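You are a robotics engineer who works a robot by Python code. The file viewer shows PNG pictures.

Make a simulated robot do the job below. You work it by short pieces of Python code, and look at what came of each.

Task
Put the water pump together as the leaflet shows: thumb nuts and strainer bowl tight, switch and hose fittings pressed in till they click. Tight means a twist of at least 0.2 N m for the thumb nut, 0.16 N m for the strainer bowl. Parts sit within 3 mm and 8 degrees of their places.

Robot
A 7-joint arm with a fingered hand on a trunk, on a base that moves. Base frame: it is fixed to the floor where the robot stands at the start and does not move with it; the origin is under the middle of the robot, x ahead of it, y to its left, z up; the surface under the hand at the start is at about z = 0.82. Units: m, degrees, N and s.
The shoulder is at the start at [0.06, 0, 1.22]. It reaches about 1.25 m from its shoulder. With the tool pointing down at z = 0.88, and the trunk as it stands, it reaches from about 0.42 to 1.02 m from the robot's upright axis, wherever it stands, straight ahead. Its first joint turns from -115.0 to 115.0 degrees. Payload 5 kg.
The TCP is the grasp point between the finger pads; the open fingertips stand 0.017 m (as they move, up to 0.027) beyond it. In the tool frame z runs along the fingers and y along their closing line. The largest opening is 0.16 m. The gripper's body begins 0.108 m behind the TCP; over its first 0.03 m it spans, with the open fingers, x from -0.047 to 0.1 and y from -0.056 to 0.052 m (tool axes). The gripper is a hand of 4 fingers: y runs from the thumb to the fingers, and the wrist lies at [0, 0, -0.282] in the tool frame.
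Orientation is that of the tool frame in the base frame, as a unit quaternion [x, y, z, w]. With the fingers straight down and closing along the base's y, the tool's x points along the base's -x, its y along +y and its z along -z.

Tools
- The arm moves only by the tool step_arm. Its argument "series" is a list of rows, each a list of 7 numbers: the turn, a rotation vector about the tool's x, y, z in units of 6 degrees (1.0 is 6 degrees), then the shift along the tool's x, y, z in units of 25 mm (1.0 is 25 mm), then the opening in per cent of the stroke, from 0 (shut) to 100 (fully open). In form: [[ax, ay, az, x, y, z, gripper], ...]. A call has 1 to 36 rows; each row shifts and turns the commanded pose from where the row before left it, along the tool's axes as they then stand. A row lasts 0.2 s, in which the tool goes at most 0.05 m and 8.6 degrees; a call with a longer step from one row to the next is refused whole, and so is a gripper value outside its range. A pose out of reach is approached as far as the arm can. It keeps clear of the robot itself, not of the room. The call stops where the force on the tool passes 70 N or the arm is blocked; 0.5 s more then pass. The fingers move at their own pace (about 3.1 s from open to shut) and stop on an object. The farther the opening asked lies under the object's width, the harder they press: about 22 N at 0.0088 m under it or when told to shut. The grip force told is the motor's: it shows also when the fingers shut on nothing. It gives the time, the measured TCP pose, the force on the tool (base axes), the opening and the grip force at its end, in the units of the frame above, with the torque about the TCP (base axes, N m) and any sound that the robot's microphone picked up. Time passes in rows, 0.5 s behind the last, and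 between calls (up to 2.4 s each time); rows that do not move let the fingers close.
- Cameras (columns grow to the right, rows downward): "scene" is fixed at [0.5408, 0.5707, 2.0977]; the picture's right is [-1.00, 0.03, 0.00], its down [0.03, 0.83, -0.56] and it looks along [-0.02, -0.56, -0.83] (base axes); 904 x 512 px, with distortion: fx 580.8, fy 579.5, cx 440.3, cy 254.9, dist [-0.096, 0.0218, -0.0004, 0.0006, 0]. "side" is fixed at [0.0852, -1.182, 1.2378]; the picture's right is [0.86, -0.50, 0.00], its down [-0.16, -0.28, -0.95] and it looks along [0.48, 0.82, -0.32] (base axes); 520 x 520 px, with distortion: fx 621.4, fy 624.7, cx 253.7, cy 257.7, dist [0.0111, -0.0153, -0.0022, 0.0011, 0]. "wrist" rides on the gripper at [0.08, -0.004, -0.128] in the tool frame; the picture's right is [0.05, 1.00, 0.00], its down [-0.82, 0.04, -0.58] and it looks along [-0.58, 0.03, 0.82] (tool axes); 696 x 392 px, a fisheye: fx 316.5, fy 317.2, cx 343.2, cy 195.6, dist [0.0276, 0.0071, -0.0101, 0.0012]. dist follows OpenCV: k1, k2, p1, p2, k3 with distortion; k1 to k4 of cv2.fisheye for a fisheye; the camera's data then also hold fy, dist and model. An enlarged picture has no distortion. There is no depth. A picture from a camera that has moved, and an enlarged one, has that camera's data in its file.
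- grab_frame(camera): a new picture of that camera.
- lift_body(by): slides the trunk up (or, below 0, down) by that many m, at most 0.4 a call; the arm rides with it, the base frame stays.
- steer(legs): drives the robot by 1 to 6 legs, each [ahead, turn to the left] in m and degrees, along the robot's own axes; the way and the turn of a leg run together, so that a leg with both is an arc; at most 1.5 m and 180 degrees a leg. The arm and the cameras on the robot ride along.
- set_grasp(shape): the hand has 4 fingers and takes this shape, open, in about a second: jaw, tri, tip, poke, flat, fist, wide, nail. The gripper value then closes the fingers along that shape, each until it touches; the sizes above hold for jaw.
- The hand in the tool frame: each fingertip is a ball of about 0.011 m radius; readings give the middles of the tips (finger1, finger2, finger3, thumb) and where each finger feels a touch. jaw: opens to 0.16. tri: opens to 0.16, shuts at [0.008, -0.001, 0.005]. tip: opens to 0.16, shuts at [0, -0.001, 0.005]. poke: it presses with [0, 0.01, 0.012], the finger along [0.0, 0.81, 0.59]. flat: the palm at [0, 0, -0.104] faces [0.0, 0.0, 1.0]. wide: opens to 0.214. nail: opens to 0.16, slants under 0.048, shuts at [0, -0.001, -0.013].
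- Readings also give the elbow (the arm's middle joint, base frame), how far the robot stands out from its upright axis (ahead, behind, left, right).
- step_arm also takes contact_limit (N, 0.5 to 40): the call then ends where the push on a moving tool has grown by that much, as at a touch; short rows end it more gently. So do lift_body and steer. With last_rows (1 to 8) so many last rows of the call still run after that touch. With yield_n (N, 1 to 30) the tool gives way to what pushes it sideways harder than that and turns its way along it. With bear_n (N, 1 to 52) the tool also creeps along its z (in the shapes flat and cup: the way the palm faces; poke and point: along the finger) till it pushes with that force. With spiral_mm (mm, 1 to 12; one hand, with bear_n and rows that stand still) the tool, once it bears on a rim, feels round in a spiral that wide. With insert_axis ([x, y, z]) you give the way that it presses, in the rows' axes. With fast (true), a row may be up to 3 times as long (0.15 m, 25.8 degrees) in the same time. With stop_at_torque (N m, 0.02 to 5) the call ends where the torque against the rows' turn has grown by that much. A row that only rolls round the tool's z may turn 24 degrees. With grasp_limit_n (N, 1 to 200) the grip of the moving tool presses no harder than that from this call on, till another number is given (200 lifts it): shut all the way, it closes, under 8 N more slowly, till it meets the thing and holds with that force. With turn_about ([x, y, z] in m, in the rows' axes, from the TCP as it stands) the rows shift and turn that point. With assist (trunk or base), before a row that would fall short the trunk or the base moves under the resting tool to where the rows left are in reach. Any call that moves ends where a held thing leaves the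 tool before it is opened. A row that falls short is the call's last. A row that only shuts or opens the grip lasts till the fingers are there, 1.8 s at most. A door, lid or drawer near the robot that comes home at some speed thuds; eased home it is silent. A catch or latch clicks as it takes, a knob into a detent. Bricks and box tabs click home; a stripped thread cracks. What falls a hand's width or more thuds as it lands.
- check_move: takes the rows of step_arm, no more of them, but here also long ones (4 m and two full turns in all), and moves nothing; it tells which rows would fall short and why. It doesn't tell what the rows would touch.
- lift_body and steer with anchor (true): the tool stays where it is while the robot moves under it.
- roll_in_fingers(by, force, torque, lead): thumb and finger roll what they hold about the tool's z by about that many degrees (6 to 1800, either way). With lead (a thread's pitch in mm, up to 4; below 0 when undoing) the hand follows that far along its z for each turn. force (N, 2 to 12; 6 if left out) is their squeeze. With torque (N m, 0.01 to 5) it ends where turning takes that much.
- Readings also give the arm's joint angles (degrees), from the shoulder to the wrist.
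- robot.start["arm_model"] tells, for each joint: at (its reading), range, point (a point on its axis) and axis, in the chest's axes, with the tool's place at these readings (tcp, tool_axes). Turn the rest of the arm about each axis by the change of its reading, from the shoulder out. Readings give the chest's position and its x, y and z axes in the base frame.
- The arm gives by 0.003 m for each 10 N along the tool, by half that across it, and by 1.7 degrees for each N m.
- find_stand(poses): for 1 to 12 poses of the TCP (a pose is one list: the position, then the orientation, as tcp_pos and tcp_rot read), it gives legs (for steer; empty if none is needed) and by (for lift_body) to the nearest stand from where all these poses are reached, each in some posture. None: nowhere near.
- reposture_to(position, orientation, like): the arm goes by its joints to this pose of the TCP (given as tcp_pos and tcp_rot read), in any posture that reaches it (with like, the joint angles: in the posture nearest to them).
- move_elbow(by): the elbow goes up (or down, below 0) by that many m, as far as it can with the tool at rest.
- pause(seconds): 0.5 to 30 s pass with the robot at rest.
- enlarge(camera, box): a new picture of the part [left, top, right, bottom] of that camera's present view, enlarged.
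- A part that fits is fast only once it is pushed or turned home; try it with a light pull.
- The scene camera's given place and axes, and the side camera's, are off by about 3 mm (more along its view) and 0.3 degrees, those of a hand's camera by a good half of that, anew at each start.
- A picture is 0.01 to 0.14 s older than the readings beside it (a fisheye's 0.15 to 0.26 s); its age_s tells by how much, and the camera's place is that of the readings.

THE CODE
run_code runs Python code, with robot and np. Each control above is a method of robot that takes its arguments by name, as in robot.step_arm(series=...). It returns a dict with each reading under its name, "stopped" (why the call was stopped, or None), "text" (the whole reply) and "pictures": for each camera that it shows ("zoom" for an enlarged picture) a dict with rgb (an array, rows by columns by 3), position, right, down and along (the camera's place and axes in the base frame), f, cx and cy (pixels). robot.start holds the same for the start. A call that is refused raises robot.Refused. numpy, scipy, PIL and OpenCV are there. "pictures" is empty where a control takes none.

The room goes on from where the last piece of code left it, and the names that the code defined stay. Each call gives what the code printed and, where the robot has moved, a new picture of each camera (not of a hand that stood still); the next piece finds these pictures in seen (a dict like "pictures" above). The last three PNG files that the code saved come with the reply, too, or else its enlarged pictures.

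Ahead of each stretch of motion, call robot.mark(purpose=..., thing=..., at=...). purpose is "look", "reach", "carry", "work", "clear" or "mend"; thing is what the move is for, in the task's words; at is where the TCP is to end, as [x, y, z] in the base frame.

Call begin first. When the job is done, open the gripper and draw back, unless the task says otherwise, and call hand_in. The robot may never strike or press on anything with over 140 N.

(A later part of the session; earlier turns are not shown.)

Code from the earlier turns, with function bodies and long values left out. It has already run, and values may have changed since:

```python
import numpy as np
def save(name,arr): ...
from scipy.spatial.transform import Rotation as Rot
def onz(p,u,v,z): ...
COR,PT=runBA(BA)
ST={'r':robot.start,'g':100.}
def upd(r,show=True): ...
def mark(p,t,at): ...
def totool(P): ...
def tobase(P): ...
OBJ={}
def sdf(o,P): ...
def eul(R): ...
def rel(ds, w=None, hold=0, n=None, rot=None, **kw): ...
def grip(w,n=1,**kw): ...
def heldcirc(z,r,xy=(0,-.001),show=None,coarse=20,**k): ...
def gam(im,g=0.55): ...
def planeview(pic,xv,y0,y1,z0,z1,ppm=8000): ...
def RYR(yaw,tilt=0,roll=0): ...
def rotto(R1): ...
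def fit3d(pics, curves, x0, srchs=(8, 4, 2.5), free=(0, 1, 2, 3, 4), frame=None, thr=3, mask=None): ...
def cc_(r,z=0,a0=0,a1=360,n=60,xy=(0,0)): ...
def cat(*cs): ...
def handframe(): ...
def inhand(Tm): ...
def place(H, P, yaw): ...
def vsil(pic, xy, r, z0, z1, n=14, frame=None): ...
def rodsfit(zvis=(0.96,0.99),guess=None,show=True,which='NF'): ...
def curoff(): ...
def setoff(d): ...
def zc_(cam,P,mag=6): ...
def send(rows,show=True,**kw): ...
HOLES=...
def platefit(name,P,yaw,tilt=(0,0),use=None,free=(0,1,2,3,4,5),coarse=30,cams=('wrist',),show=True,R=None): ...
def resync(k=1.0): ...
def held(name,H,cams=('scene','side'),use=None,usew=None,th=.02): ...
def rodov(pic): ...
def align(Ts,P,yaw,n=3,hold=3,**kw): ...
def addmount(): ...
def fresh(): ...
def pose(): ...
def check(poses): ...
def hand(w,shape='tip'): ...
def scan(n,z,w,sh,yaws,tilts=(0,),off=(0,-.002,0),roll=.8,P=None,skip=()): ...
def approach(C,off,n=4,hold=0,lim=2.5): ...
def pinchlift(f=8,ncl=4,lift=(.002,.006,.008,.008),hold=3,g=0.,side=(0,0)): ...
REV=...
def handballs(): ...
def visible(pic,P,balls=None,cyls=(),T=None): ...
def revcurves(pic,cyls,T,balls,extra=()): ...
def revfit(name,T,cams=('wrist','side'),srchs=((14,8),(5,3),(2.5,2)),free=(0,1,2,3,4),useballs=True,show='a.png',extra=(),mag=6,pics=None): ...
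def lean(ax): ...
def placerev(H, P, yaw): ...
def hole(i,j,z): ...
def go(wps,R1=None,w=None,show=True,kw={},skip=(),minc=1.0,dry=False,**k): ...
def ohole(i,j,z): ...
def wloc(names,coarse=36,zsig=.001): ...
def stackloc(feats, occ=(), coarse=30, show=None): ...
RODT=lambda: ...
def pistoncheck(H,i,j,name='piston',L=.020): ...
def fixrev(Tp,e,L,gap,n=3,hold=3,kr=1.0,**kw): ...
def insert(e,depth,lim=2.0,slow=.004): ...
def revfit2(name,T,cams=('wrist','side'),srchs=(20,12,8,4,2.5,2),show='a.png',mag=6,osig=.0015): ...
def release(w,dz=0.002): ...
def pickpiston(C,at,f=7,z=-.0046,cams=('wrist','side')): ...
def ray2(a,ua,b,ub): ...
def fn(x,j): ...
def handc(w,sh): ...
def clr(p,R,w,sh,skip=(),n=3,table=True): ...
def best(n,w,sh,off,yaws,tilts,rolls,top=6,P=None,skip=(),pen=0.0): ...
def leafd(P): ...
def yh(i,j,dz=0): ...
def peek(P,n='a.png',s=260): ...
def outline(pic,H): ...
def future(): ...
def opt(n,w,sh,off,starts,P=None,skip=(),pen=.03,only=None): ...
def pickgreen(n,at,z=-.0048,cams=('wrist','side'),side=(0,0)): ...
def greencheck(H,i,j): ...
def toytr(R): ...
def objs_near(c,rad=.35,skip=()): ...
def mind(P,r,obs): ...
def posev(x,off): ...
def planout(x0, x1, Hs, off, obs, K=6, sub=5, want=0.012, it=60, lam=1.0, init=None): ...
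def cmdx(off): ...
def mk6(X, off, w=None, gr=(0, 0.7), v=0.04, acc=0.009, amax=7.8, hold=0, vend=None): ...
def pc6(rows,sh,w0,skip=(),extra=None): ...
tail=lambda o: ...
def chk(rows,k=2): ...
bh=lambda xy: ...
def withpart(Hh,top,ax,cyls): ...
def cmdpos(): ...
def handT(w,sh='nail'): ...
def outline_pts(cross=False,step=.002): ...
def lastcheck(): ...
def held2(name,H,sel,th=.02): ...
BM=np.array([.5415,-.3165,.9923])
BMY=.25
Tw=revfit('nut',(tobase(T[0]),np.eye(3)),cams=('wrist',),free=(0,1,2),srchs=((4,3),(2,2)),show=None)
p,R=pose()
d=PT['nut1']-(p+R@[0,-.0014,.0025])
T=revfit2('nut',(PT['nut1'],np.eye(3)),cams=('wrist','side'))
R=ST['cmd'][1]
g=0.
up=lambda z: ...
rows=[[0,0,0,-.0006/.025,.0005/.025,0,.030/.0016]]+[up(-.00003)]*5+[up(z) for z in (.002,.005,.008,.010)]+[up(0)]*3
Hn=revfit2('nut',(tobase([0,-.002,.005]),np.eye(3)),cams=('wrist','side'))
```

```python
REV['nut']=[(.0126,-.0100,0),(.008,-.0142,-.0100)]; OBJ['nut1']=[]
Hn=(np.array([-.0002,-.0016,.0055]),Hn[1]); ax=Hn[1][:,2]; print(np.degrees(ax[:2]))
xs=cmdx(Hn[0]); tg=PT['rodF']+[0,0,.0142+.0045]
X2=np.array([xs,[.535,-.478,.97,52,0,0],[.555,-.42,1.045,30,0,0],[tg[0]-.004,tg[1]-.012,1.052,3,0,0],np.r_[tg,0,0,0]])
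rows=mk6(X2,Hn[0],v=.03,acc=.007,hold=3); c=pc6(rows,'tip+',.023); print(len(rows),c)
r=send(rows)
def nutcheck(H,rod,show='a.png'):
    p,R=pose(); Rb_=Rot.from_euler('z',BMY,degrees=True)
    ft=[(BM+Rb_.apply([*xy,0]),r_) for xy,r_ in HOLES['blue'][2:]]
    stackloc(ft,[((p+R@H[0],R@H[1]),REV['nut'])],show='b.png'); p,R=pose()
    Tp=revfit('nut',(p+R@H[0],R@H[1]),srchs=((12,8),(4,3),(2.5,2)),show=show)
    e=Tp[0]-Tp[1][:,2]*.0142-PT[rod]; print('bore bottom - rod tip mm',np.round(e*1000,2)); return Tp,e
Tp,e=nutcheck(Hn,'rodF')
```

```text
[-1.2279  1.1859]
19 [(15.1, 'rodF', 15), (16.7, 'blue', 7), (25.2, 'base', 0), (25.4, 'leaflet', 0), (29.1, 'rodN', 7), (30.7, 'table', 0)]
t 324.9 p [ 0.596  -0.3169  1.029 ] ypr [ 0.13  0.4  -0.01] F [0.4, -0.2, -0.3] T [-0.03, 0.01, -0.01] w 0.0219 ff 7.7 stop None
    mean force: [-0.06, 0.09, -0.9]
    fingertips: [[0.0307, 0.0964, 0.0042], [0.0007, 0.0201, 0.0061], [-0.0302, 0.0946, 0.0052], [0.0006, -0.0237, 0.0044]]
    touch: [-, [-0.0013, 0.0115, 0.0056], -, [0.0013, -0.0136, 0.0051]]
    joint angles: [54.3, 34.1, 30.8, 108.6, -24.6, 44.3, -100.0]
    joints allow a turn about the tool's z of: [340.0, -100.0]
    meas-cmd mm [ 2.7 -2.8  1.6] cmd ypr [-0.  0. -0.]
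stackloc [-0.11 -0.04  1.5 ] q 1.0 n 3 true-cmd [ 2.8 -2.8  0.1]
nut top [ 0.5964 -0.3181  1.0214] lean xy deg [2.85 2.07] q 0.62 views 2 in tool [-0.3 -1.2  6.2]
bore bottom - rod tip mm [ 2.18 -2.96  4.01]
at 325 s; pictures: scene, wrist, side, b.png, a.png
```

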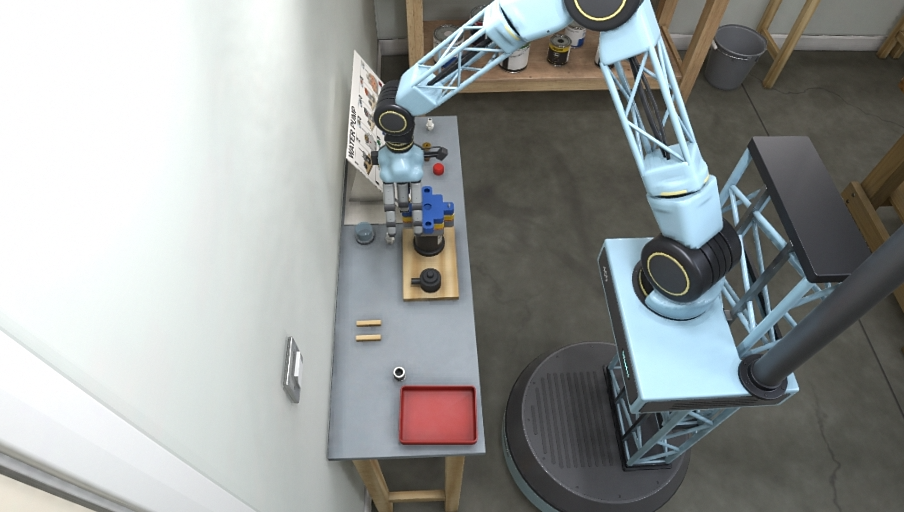

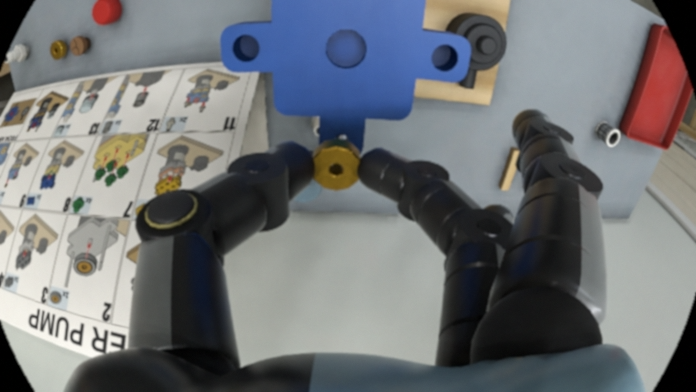

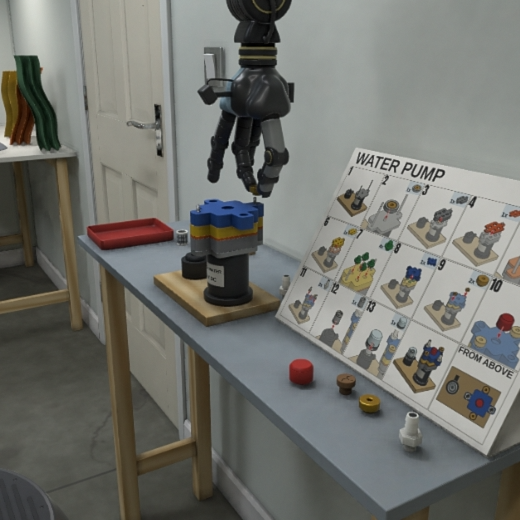

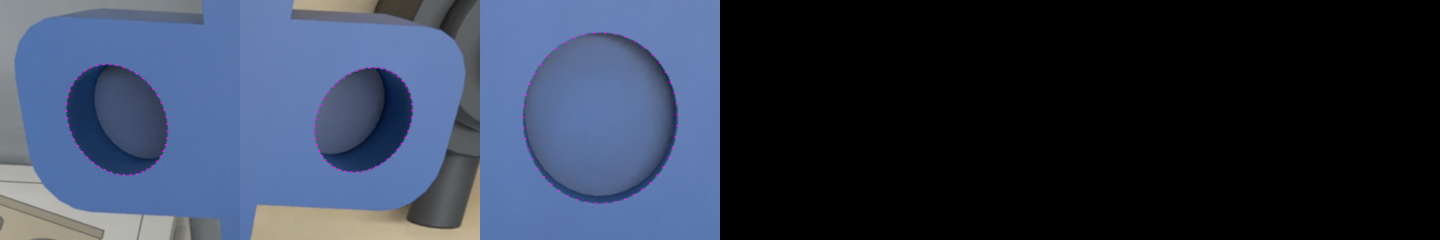

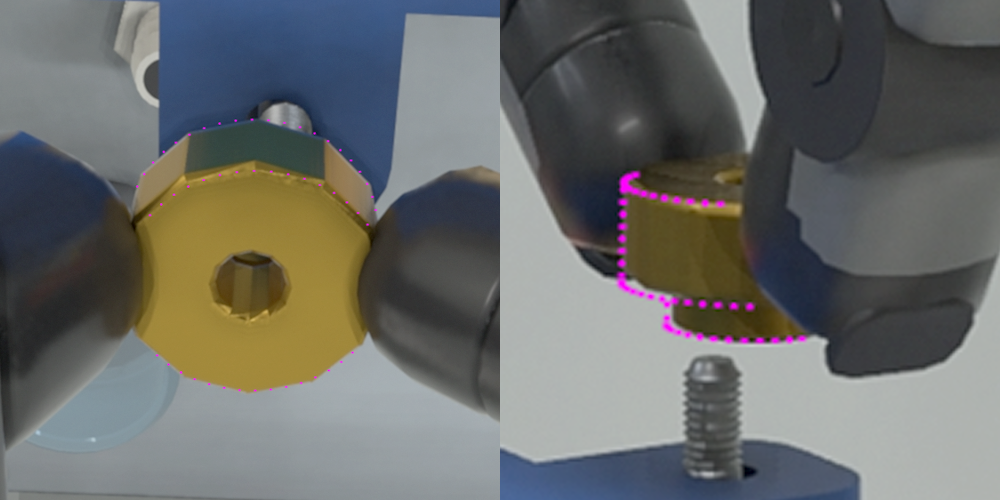

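```python
Tb=platefit('blue',BM,BMY,cams=('scene','side'),use=[2,3,4],free=(0,1,2,5),show=False)
REV['nut']=[(.0128,-.0100,-.0004),(.008,-.0142,-.0100)]
def nutcheck(H,rod,free=(0,1,2),show='a.png'):
    p,R=pose(); Rb_=Rot.from_euler('z',BMY,degrees=True)
    ft=[(BM+Rb_.apply([*xy,0]),r_) for xy,r_ in HOLES['blue'][2:]]
    stackloc(ft,[((p+R@H[0],R@H[1]),REV['nut'])],show=None); p,R=pose()
    Tp=revfit('nut',(p+R@H[0],R@H[1]),srchs=((12,8),(4,3),(2.5,2)),show=show,free=free)
    e=Tp[0]-Tp[1][:,2]*.0142-PT[rod]; print('bore bottom - rod tip mm',np.round(e*1000,2),'side lateral',round(e@[.86,-.5,0]*1000,2)); return Tp,e
BM=np.array([Tb[0][0],Tb[0][1],.9923]); BMY=np.degrees(np.arctan2(Tb[1][1,0],Tb[1][0,0]))
Hn=(np.array([-.0002,-.0013,.0058]),pose()[1].T@lean(np.array([0,.02,1.])))
Tp,e=nutcheck(Hn,'rodF'); Tp,e=nutcheck(Hn,'rodF',free=(0,1,2,3,4),show='b.png')
```

```text
blue fit [ 0.5421 -0.3169  0.9922] [0.   0.   0.34] q 1.0 n 6
stackloc [-0.61  0.42 -0.12] q 1.0 n 3 true-cmd [ 3.4 -3.2  0.3]
nut top [ 0.5964 -0.319   1.0228] lean xy deg [0.   1.15] q 0.57 views 2 in tool [ 0.3 -1.7  4.9]
bore bottom - rod tip mm [ 2.9  -3.59  5.39] side lateral 4.29
stackloc [0. 0. 0.] q 1.0 n 3 true-cmd [ 3.4 -3.2  0.3]
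nut top [ 0.5971 -0.3188  1.0217] lean xy deg [4.1  1.04] q 0.62 views 2 in tool [-0.4 -1.5  6. ]
bore bottom - rod tip mm [ 2.56 -3.39  4.32] side lateral 3.9
at 325 s; pictures: a.png, b.png
```

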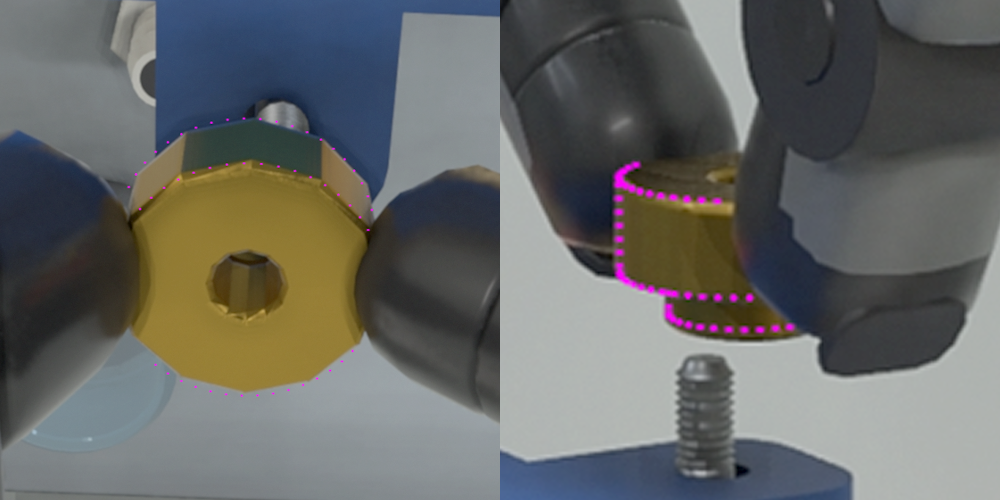

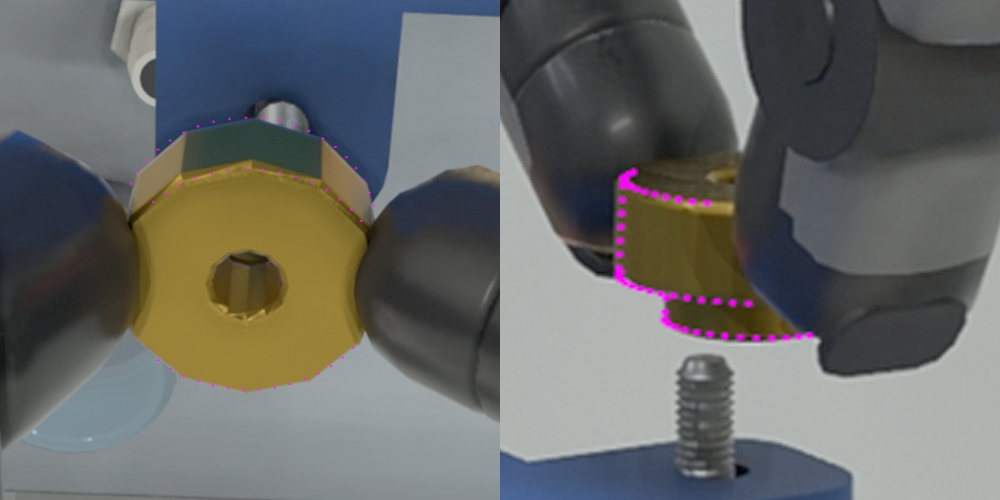

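```python
REV['nut']=[(.0127,-.0100,-.0003),(.008,-.0152,-.0100)]; LN=.0152
def nutcheck(H,rod,free=(0,1,2),show='a.png'):
    p,R=pose(); Rb_=Rot.from_euler('z',BMY,degrees=True)
    ft=[(BM+Rb_.apply([*xy,0]),r_) for xy,r_ in HOLES['blue'][2:]]
    stackloc(ft,[((p+R@H[0],R@H[1]),REV['nut'])],show=None); p,R=pose()
    Tp=revfit('nut',(p+R@H[0],R@H[1]),srchs=((12,8),(4,3),(2.5,2)),show=show,free=free)
    e=Tp[0]-Tp[1][:,2]*LN-PT[rod]; print('bore bottom - rod tip mm',np.round(e*1000,2),'side lateral',round(e@[.86,-.5,0]*1000,2)); return Tp,e
Hn=(np.array([0,-.0016,.0050]),Hn[1])
r=rel([([-.0026,.0030,-.0024],3)],hold=3)
Tp,e=nutcheck(Hn,'rodF')
```

```text
t 326.2 p [ 0.592  -0.313   1.0262] ypr [ 0.15  0.36 -0.05] F [0.0, 0.3, -0.1] T [0.0, -0.04, -0.02] w 0.0219 ff 8.2 stop None
    mean force: [0.24, 0.28, -0.52]
    fingertips: [[0.0307, 0.0964, 0.0042], [0.0007, 0.0201, 0.0061], [-0.0302, 0.0946, 0.0052], [0.0006, -0.0237, 0.0044]]
    touch: [-, [-0.0003, 0.0107, 0.0062], -, [0.0009, -0.0132, 0.0051]]
    joint angles: [54.3, 33.8, 30.8, 109.5, -24.7, 43.7, -99.7]
    joints allow a turn about the tool's z of: [340.0, -100.0]
    meas-cmd mm [ 1.3 -1.9  1.2] cmd ypr [-0.  0. -0.]
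stackloc [-1.21  0.7   0.8 ] q 1.0 n 3 true-cmd [ 2.5 -2.6  0.4]
nut top [ 0.5929 -0.3154  1.0203] lean xy deg [-0.05  1.18] q 0.61 views 2 in tool [ 0.3 -1.7  5.1]
bore bottom - rod tip mm [-0.6   0.01  1.88] side lateral -0.52
at 326 s; pictures: scene, wrist, side, a.png
```

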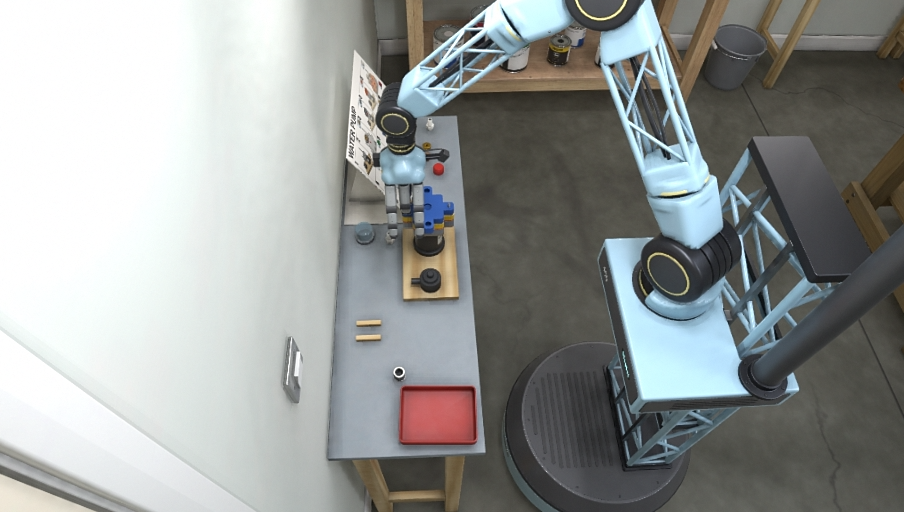

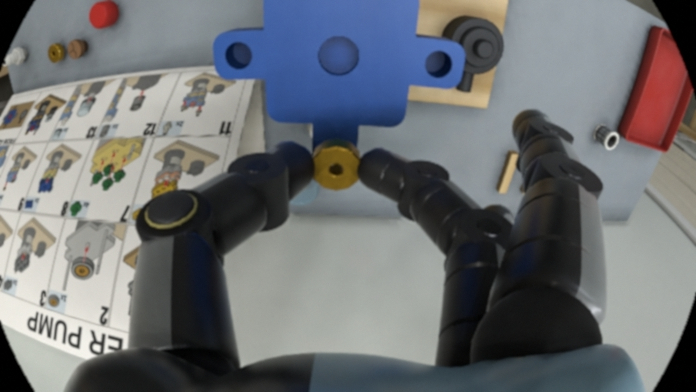

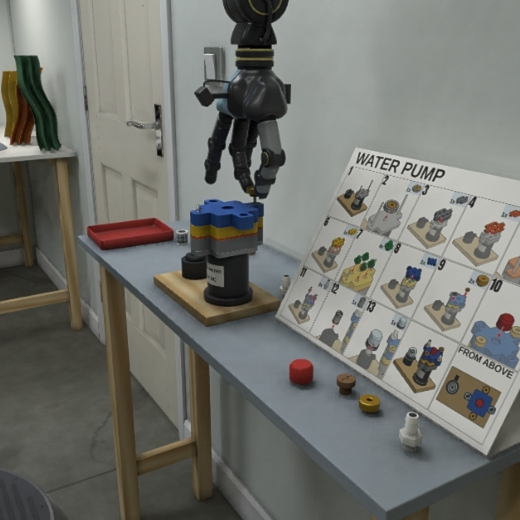

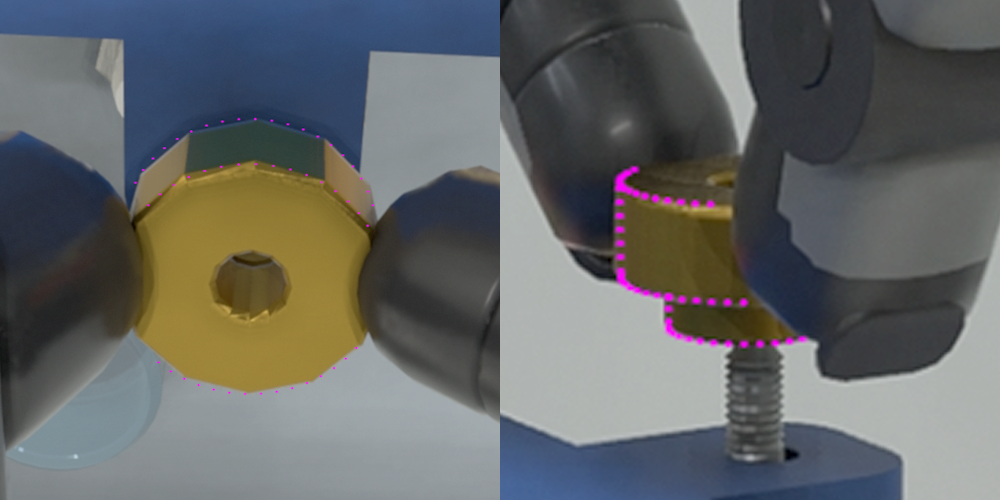

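```python
r=rel([([.0004,0,-.0006],2),([0,0,-.007],7)],contact_limit=2,hold=2)
Tp,e=nutcheck(Hn,'rodF')
```

```text
t 328.6 p [ 0.5919 -0.3131  1.0183] ypr [ 0.22  0.39 -0.1 ] F [1.3, -0.8, 0.4] T [-0.02, 0.02, -0.01] w 0.0221 ff 7.9 stop None
    mean force: [0.77, -1.51, -0.66]
    fingertips: [[0.0307, 0.0964, 0.0042], [0.0004, 0.0185, 0.0064], [-0.0302, 0.0946, 0.0052], [0.0006, -0.0237, 0.0044]]
    touch: [-, [-0.001, 0.0108, 0.0061], -, [0.0009, -0.0135, 0.0047]]
    joint angles: [54.0, 34.3, 30.4, 109.7, -25.1, 43.0, -99.4]
    joints allow a turn about the tool's z of: [340.0, -100.0]
    meas-cmd mm [ 0.8 -2.   0.9] cmd ypr [-0.  0. -0.]
stackloc [-0.86  0.57  0.06] q 1.0 n 3 true-cmd [ 1.7 -2.6  0.8]
nut top [ 0.5932 -0.3153  1.0124] lean xy deg [-0.01  1.24] q 0.61 views 2 in tool [-0.5 -1.6  5.8]
bore bottom - rod tip mm [-0.27  0.08 -6.02] side lateral -0.27
at 329 s; pictures: scene, wrist, side, a.png
```

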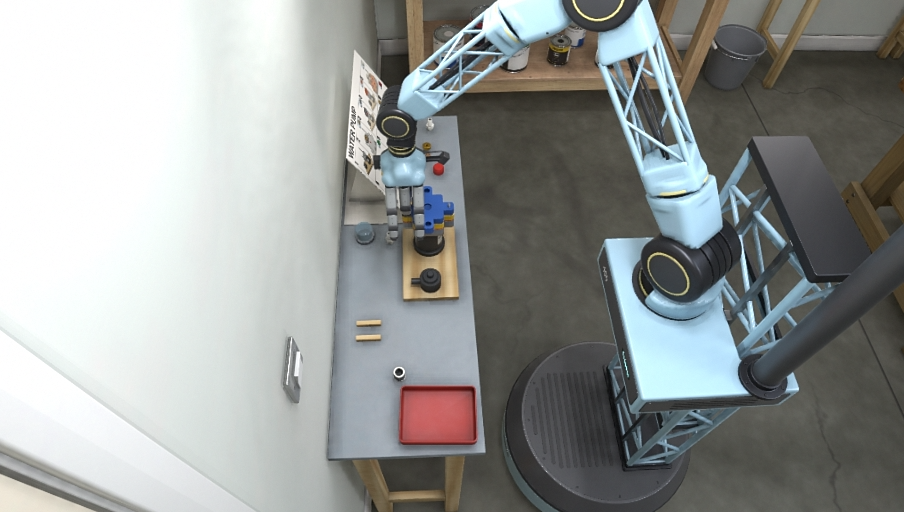

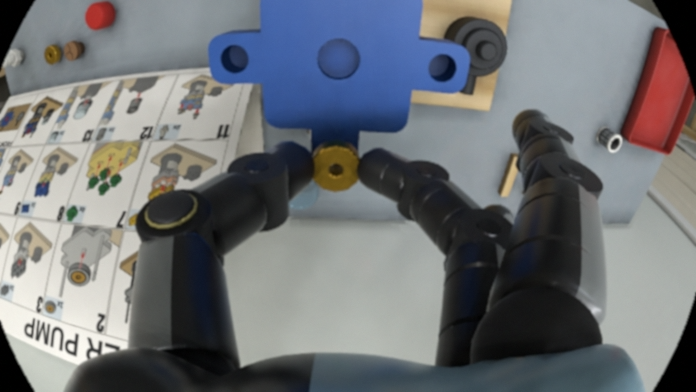

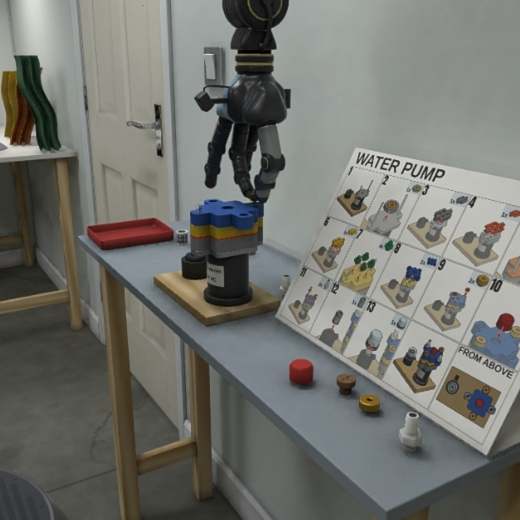

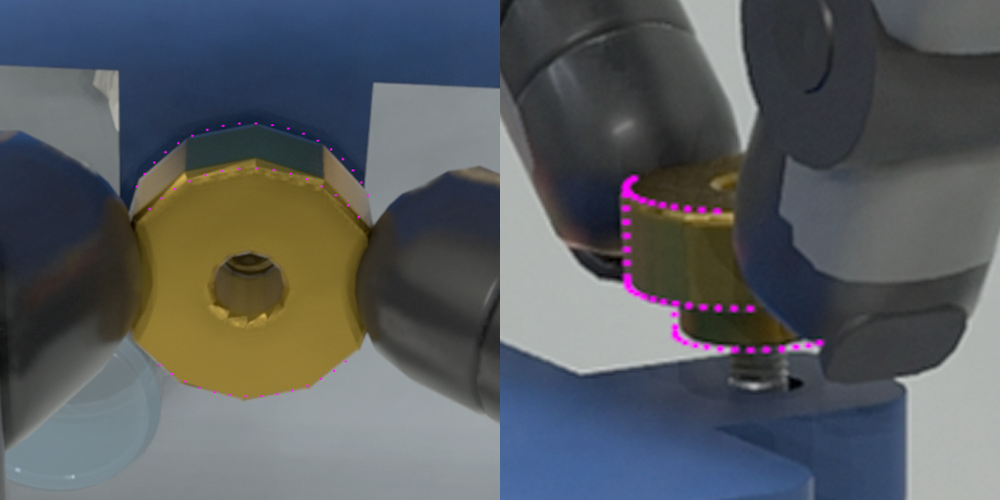

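```python
r=rel([([.0006,-.0004,-.0006],2),([0,0,-.005],6)],contact_limit=2,hold=2)
Tp,e=nutcheck(Hn,'rodF',free=(0,1,2,3,4))
```

```text
t 330.0 p [ 0.5926 -0.314   1.0174] ypr [ 0.19  0.46 -0.09] F [-0.8, 0.2, 0.5] T [-0.05, 0.0, -0.01] w 0.0221 ff 8.1 stop stopped in row 4: the force on the tool changed by as much as was asked; the commanded pose now lies on the row's line, as far along as the tool got
    fingertips: [[0.0307, 0.0964, 0.0042], [0.0004, 0.0185, 0.0064], [-0.0302, 0.0946, 0.0052], [0.0006, -0.0237, 0.0044]]
    touch: [-, [-0.0012, 0.011, 0.0069], -, [0.0013, -0.0143, 0.0045]]
    joint angles: [54.6, 34.8, 31.3, 109.5, -26.1, 43.2, -98.6]
    joints allow a turn about the tool's z of: [340.0, -100.0]
    stopped in row 4: the force on the tool changed by as much as was asked; the commanded pose now lies on the row's line, as far along as the tool got
    meas-cmd mm [ 0.9 -2.6  0. ] cmd ypr [-0.  0. -0.]
stackloc [-1.15  0.22  0.89] q 1.0 n 3 true-cmd [ 2.  -2.8 -0.9]
nut top [ 0.5934 -0.3158  1.0114] lean xy deg [ 0.55 -0.02] q 0.67 views 2 in tool [ 0.2 -1.6  5. ]
bore bottom - rod tip mm [-0.18 -0.13 -6.95] side lateral -0.09
at 330 s; pictures: scene, wrist, side, a.png
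```

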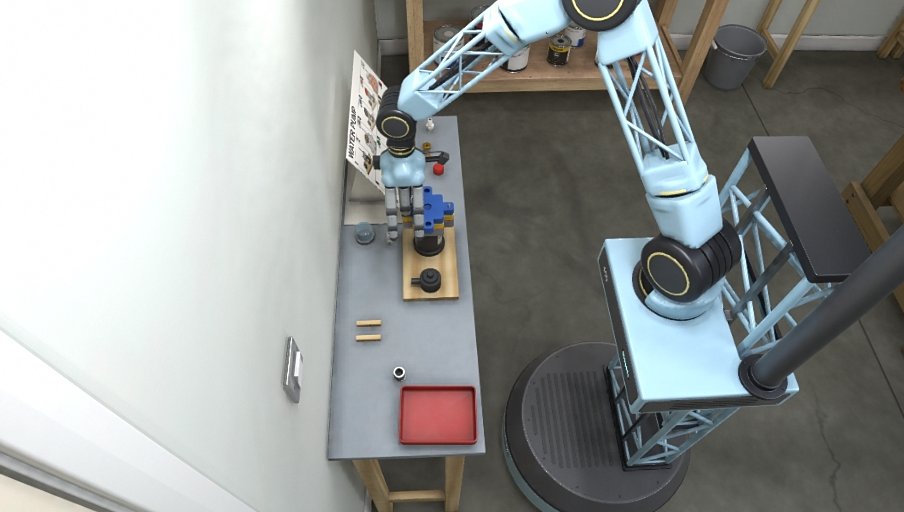

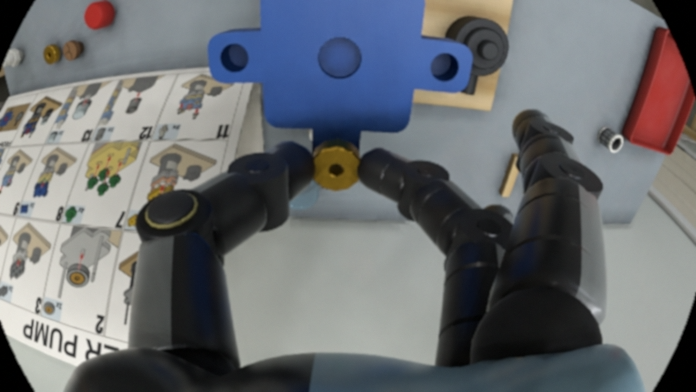

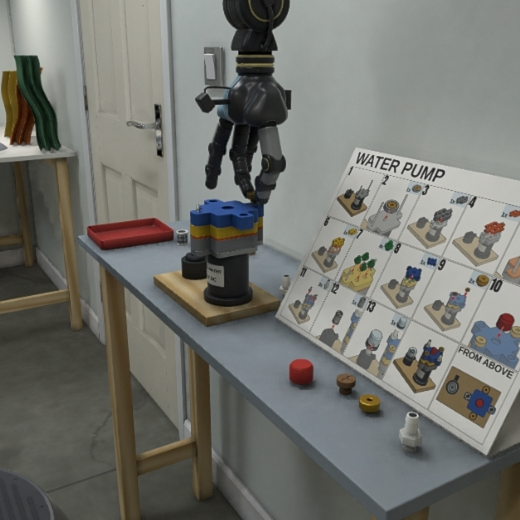

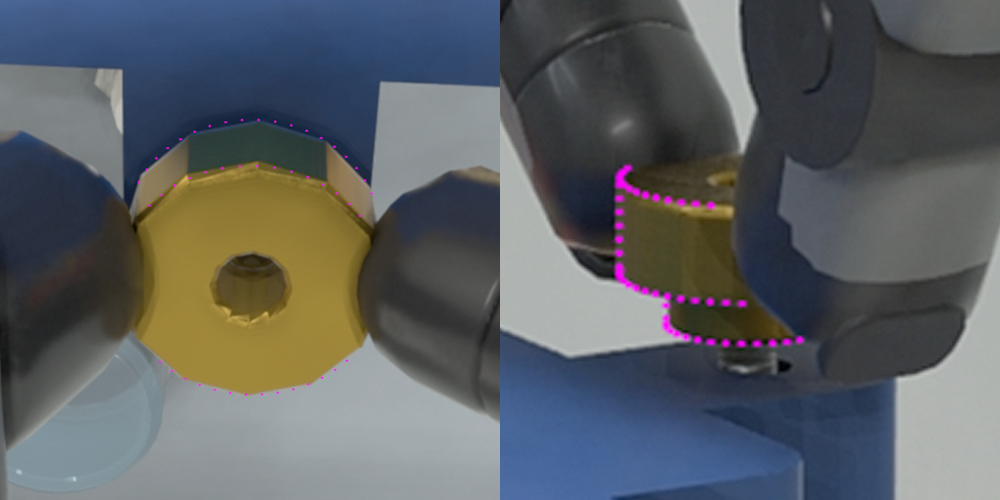

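```python
mark('work','thumb nut',PT['rodF']+[0,0,.006])
z0=Tp[0][2]
r=send([[0,0,0,0,0,0,.030/.0016],[0,0,0,0,0,.0016/.025,.030/.0016],[0,0,0,0,0,.0016/.025,.030/.0016]],grasp_limit_n=200)
r=upd(robot.roll_in_fingers(by=360,force=6,torque=.25,lead=1.0)); print(r['text'])
```

```text
t 331.7 p [ 0.5929 -0.3143  1.0145] ypr [0.16 0.52 0.06] F [-0.4, -0.1, 0.5] T [-0.03, -0.01, 0.03] w 0.0302 ff 0.1 stop None
    fingertips: [[0.0302, 0.117, -0.007], [-0.0002, 0.025, 0.0054], [-0.0303, 0.1209, -0.0107], [-0.0006, -0.0278, 0.0035]]
    joint angles: [54.6, 35.0, 31.2, 109.5, -26.1, 43.0, -98.6]
    joints allow a turn about the tool's z of: [340.0, -100.0]
    meas-cmd mm [ 1.3 -2.9  0.3] cmd ypr [-0.  0. -0.]
t 352.5 p [ 0.5944 -0.3133  1.0119] ypr [179.89  -0.24  -0.22] F [-0.1, -0.3, 0.7] T [0.0, 0.01, 0.0] w 0.0301 ff 0.0 stop None
    mean force: [-0.07, -0.25, 0.3]
    fingertips: [[0.0306, 0.1245, -0.015], [0.0004, 0.0262, 0.0062], [-0.0303, 0.1245, -0.0144], [-0.0006, -0.0278, 0.0035]]
    joint angles: [17.3, 32.4, -16.7, 109.4, 13.8, 40.4, 47.9]
    fingers rolled: 360.0
    strokes: 3
clock: 352.5
tcp_pos: [0.5935, -0.3141, 1.0137]
tcp_rot: [1.0, -0.001, -0.002, -0.002]
force: [-0.1, -0.3, 0.7]
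mean force: [-0.07, -0.25, 0.3]
ft_torque: [0.0, 0.01, 0.0]
grip_width: 0.0301
finger_force: 0.0
shape: tip
fingertips: [[0.0306, 0.1245, -0.015], [0.0004, 0.0262, 0.0062], [-0.0303, 0.1245, -0.0144], [-0.0006, -0.0278, 0.0035]]
joint angles: [17.3, 32.4, -16.7, 109.4, 13.8, 40.4, 47.9]
elbow: [0.3473, -0.1001, 1.62]
trunk travel left (down, up): [-0.576, 0.414]
robot x, y, heading: [-0.0013, -0.0015, -0.2]
stands out: [0.702, 0.31, 0.35, 0.454]
chest position: [0.0004, 0.0003, 1.2214]
chest axes: [[1.0, 0.0, -0.0001], [0.0, 1.0, 0.0], [0.0001, 0.0, 1.0]]
fingers rolled: 360.0
strokes: 3
at 353 s; pictures: scene, wrist, side
```

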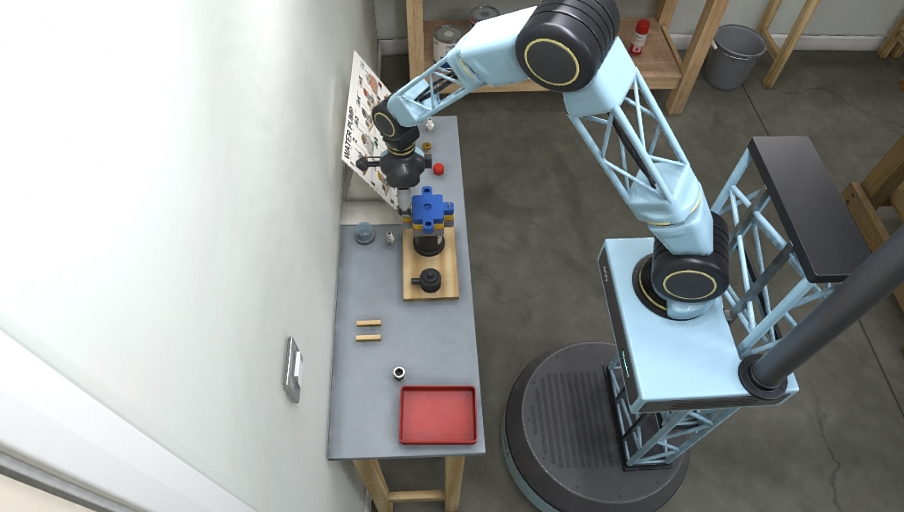

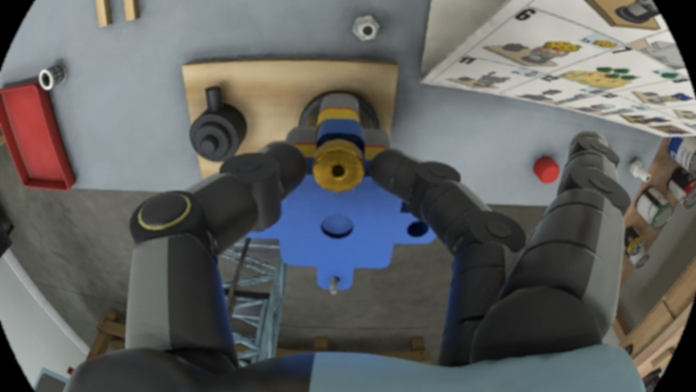

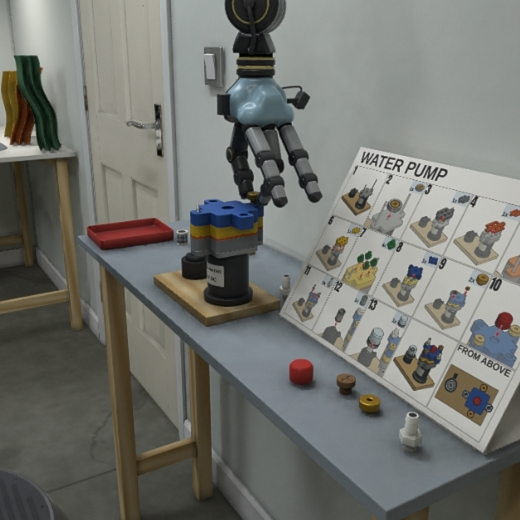

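```python
p,R=pose(); ST['cmd']=(p,R); ST['g']=.030/.0016; print(cmdpos()-p)
Rb_=Rot.from_euler('z',BMY,degrees=True); bm=lambda xy,dz=0: BM+Rb_.apply([*xy,dz])
stackloc([(bm((0,0)),.01037),(bm((0,-.052)),.00737),RODT()[0]],show=None)
Tp=revfit('nut',(PT['rodF']+[0,0,.007],np.eye(3)),srchs=((12,8),(4,3),(2.5,2)),free=(0,1,2)); print('advance mm',(z0-Tp[0][2])*1000, pose()[0])
zl=zc_('scene',[.68,-.40,.90],2.5); zs2=zc_('scene',[.717,-.355,.845],6)
save('b.png',zl['rgb']); save('c.png',zs2['rgb'])
```

```text
[-0.0009 -0.0014  0.0016]
stackloc [2.99 3.06 0.1 ] q 0.91 n 2 true-cmd [-3.  -3.1 -0.1]
nut top [ 0.593  -0.3157  1.0101] lean xy deg [0. 0.] q 0.54 views 2 in tool [ 1.5 -0.6  1.7]
advance mm 1.339992034826265 [ 0.5915 -0.3163  1.0118]
at 353 s; pictures: scene, wrist, side, a.png, b.png, c.png
```

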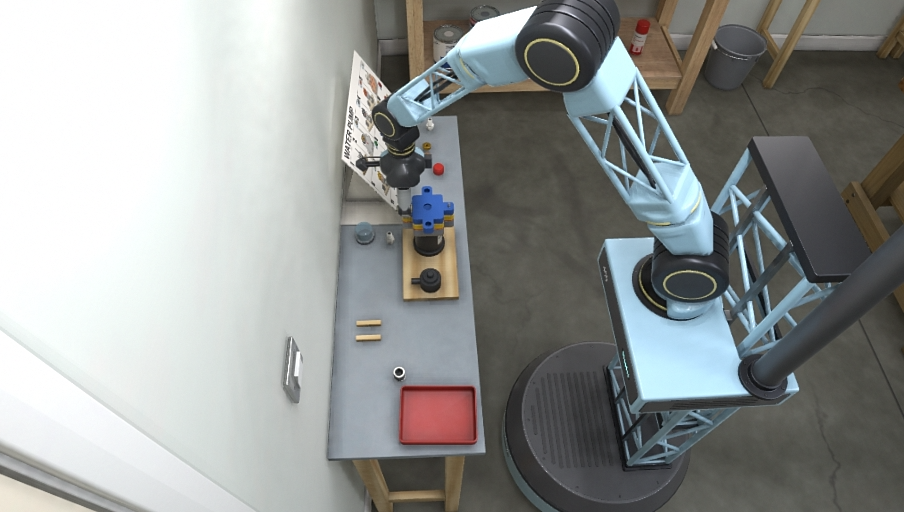

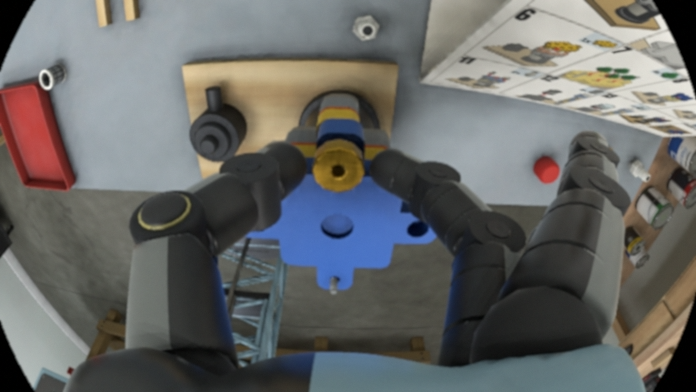

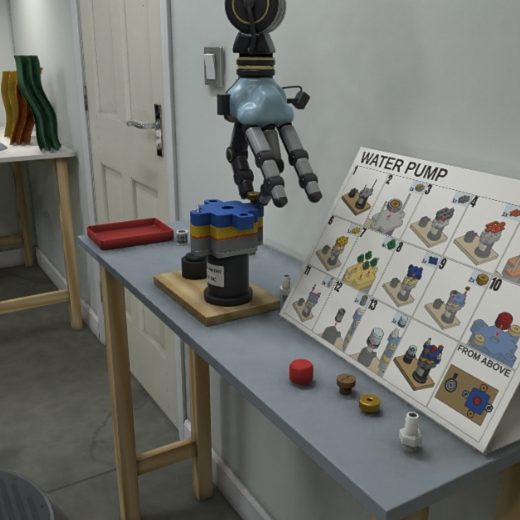

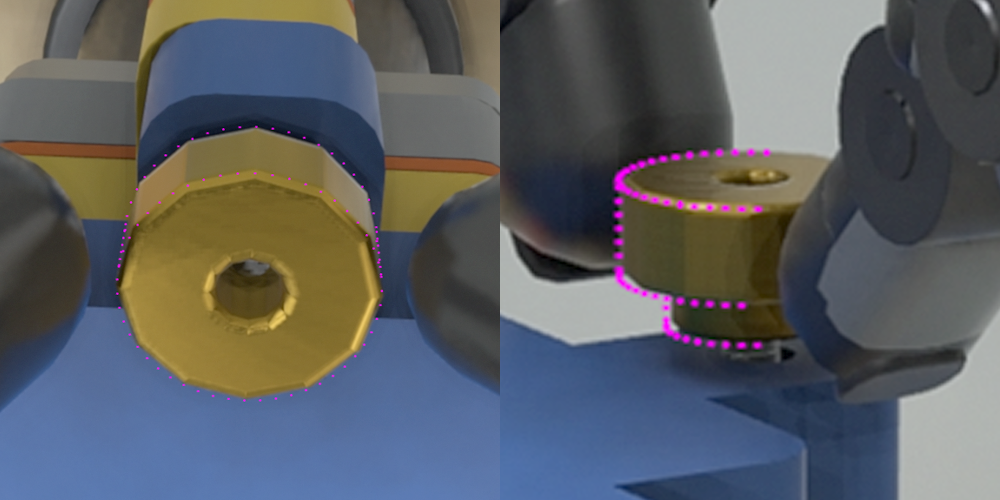

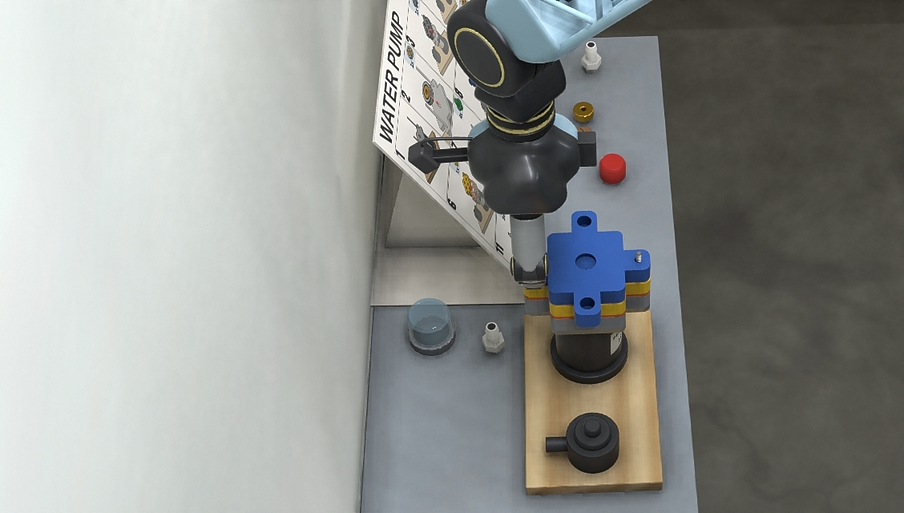

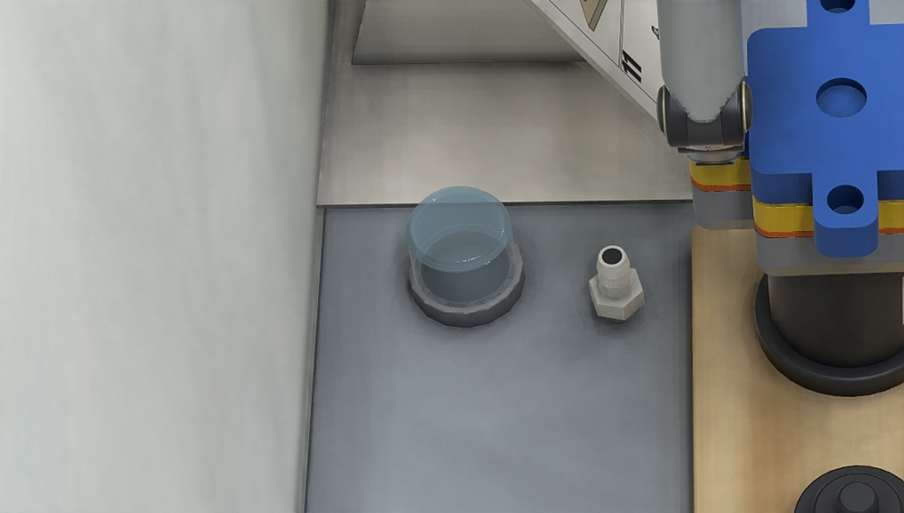

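```python
print('plate corner',onz(zs2,317,205,.8215),onz(zs2,690,200,.8215),'top corner',onz(zl,373,142,1.085))
def leafd(P):
    P=P.copy(); P[:,0]-=.010*np.clip((P[:,1]+.825)/.427,0,1)
    a=np.array([.577,.82]);b=np.array([.733,1.085]);q=P[:,[0,2]]; t=np.clip((q-a)@(b-a)/((b-a)@(b-a)),0,1); dd=np.linalg.norm(q-a-t[:,None]*(b-a),axis=1)
    behind=((q-a)@np.array([b[1]-a[1],-(b[0]-a[0])])>0)&(P[:,2]<1.085); d2=dd.copy(); d2[behind]=0; dd=np.where(behind,np.maximum(dd-.003,0),dd)
    return np.minimum(np.hypot(dd,np.maximum(0,np.maximum(P[:,1]+.397,-.825-P[:,1]))),np.hypot(d2,np.maximum(0,np.maximum(P[:,1]+.475,-.825-P[:,1]))))
for y in range(-110,-361,-15): print(y,clr(np.r_[PT['rodF'][:2],1.0118],RYR(y),.030,'tip+',skip=['rodF'],n=3))
for a in(120,140,160): print(a,robot.check_move(series=[[0,0,a/7/6,0,0,0,ST['g']]]*7)['text'])
```

```text
plate corner [ 0.7843 -0.3994  0.8215] [ 0.6129 -0.3961  0.8215] top corner [ 0.7438 -0.397   1.085 ]
-110 [(2.4, 'leaflet'), (2.5, 'blue'), (22.7, 'yellow')]
-125 [(2.5, 'blue'), (15.1, 'leaflet'), (22.7, 'yellow')]
-140 [(1.2, 'leaflet'), (2.5, 'blue'), (22.7, 'yellow')]
-155 [(2.7, 'blue'), (18.2, 'leaflet'), (22.7, 'yellow')]
-170 [(5.0, 'blue'), (23.7, 'yellow'), (38.4, 'leaflet')]
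-185 [(6.6, 'blue'), (24.4, 'yellow'), (41.6, 'orange')]
-200 [(3.5, 'blue'), (23.1, 'yellow'), (40.6, 'orange')]
-215 [(2.5, 'blue'), (22.7, 'yellow'), (40.3, 'orange')]
-230 [(2.5, 'blue'), (22.7, 'yellow'), (25.1, 'rodN')]
-245 [(-0.2, 'rodN'), (2.5, 'blue'), (22.7, 'yellow')]
-260 [(0.9, 'rodN'), (2.5, 'blue'), (22.7, 'yellow')]
-275 [(2.5, 'blue'), (8.0, 'rodN'), (22.7, 'yellow')]
-290 [(-5.9, 'rodN'), (2.5, 'blue'), (22.7, 'yellow')]
-305 [(2.5, 'blue'), (17.7, 'rodN'), (22.7, 'yellow')]
-320 [(2.5, 'blue'), (22.7, 'yellow'), (40.3, 'orange')]
-335 [(3.0, 'blue'), (22.8, 'yellow'), (40.4, 'orange')]
-350 [(5.7, 'blue'), (23.9, 'yellow'), (41.2, 'orange')]
120 every row is in reach
fingertips at the last pose, as now bent (base frame): [[0.471, -0.278, 1.029], [0.571, -0.301, 1.007], [0.502, -0.226, 1.028], [0.618, -0.329, 1.009]]
140 every row is in reach
fingertips at the last pose, as now bent (base frame): [[0.491, -0.238, 1.029], [0.577, -0.295, 1.007], [0.537, -0.2, 1.028], [0.612, -0.336, 1.009]]
160 every row is in reach
fingertips at the last pose, as now bent (base frame): [[0.523, -0.207, 1.029], [0.585, -0.29, 1.007], [0.58, -0.188, 1.028], [0.603, -0.341, 1.009]]
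at 353 s; pictures: scene, wrist, side
```

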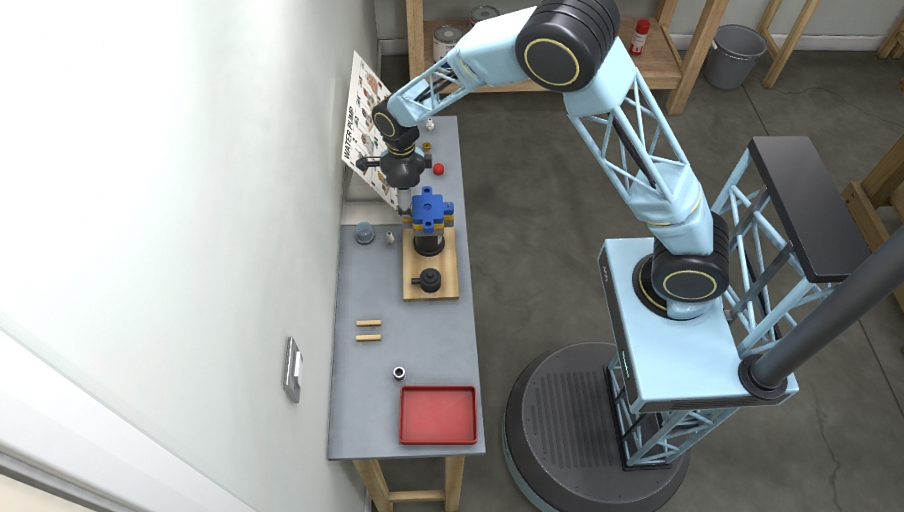

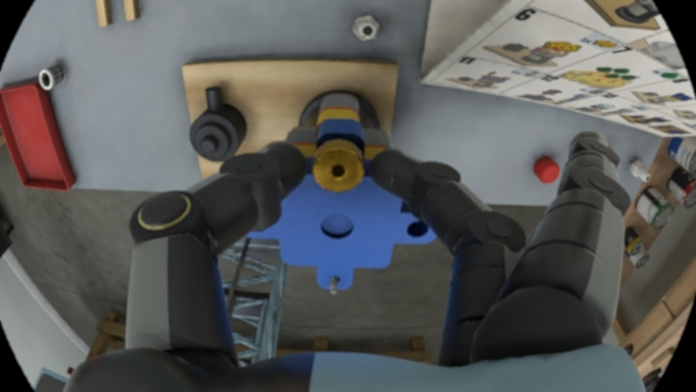

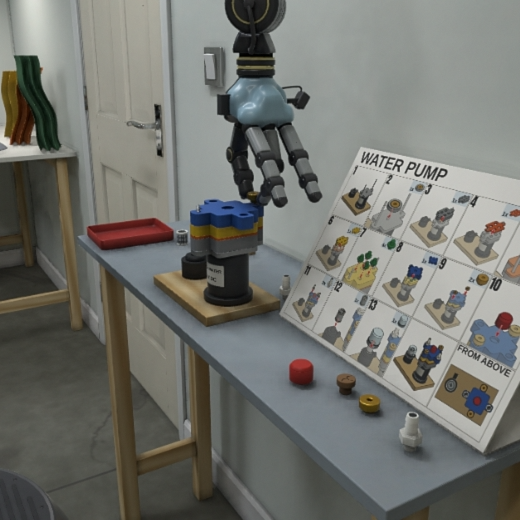

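```python
def rr_(deg,g,d=(0,0,0)): return [0,0,deg/6,d[0]/.025,d[1]/.025,d[2]/.025,g]
def vrow(R,deg,dbase,g):
    a=rr_(deg,g,R.T@np.array(dbase)); return [float(v) for v in a],R@Rot.from_euler('z',deg,degrees=True).as_matrix()
p,R=pose(); Rc=ST['cmd'][1]; g=.032/.0016; rows=[]
tgt=np.r_[PT['rodF'][:2],1.0132]-RYR(55)@[0,-.0008,0]; d=tgt-p; print(d)
for deg,db in [(-4,[0,0,.005]),(-8,[d[0]/2,d[1]/2,.011]),(-8,[d[0]/2,d[1]/2,.011])]+[(-16,[0,0,0])]+[(-23,[0,0,0])]*7+[(-16,[0,0,0]),(-8,[0,0,-.008]),(-8,[0,0,-.009]),(-6,[0,0,-.010+d[2]])]:
    a,Rc=vrow(Rc,deg,db,g); rows.append(a)
rows+=[rr_(0,g)]*3; print(eul(Rc),pc6(rows,'tip',.030,skip=['rodF'])); t=robot.check_move(series=rows)['text']; print(t)
if t.startswith('every row'):
    r=send(rows)
    def nutloc(rod,zg,show='a.png'):
        ft=[(bm(xy),r_) for xy,r_ in HOLES['blue'][2:]]+([RODT()[0]] if rod=='rodF' else [])
        Tn=(np.r_[PT[rod][:2],zg],np.eye(3)); stackloc(ft,[(Tn,REV['nut'])],show=None)
        Tp=revfit('nut',Tn,srchs=((12,8),(4,3),(2.5,2)),free=(0,1,2),show=show); print('rod axis in tool',np.round(totool(np.r_[PT[rod][:2],Tp[0][2]])*1000,1),'TCP',pose()[0]); return Tp
    Tp=nutloc('rodF',1.0101)
```

```text
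[0.0014 0.0011 0.0014]
[54.89 -0.04  0.32] [(4.1, 'blue', 14), (13.0, 'leaflet', 5), (24.3, 'yellow', 14), (41.9, 'orange', 14), (42.8, 'rodN', 14), (45.0, 'grey', 14)]
every row is in reach
fingertips at the last pose, as now bent (base frame): [[0.476, -0.266, 1.031], [0.574, -0.299, 1.008], [0.511, -0.217, 1.029], [0.618, -0.33, 1.011]]
t 356.4 p [ 0.5946 -0.3143  1.0156] ypr [54.72  0.07  0.19] F [0.9, 0.0, 0.4] T [0.03, 0.03, 0.02] w 0.0303 ff 0.0 stop None
    mean force: [0.39, 0.11, 0.12]
    fingertips: [[0.0299, 0.1241, -0.0142], [0.0004, 0.0262, 0.0062], [-0.0297, 0.1243, -0.0149], [-0.0006, -0.0278, 0.0035]]
    joint angles: [59.0, 36.7, 37.2, 109.5, -31.2, 44.5, -149.0]
    joints allow a turn about the tool's z of: [360.0, -50.0]
    meas-cmd mm [-1.2 -2.1  2.3] cmd ypr [54.89 -0.04  0.32]
stackloc [ 0.39 -0.65  0.54] q 0.89 n 4 true-cmd [-1.6 -1.4  1.8]
nut top [ 0.5933 -0.3161  1.0104] lean xy deg [0. 0.] q 0.73 views 2 in tool [ 2.6 -0.7  4.7]
rod axis in tool [ 2.1 -0.6  4.7] TCP [ 0.5942 -0.3136  1.0151]
at 356 s; pictures: scene, wrist, side, a.png
```

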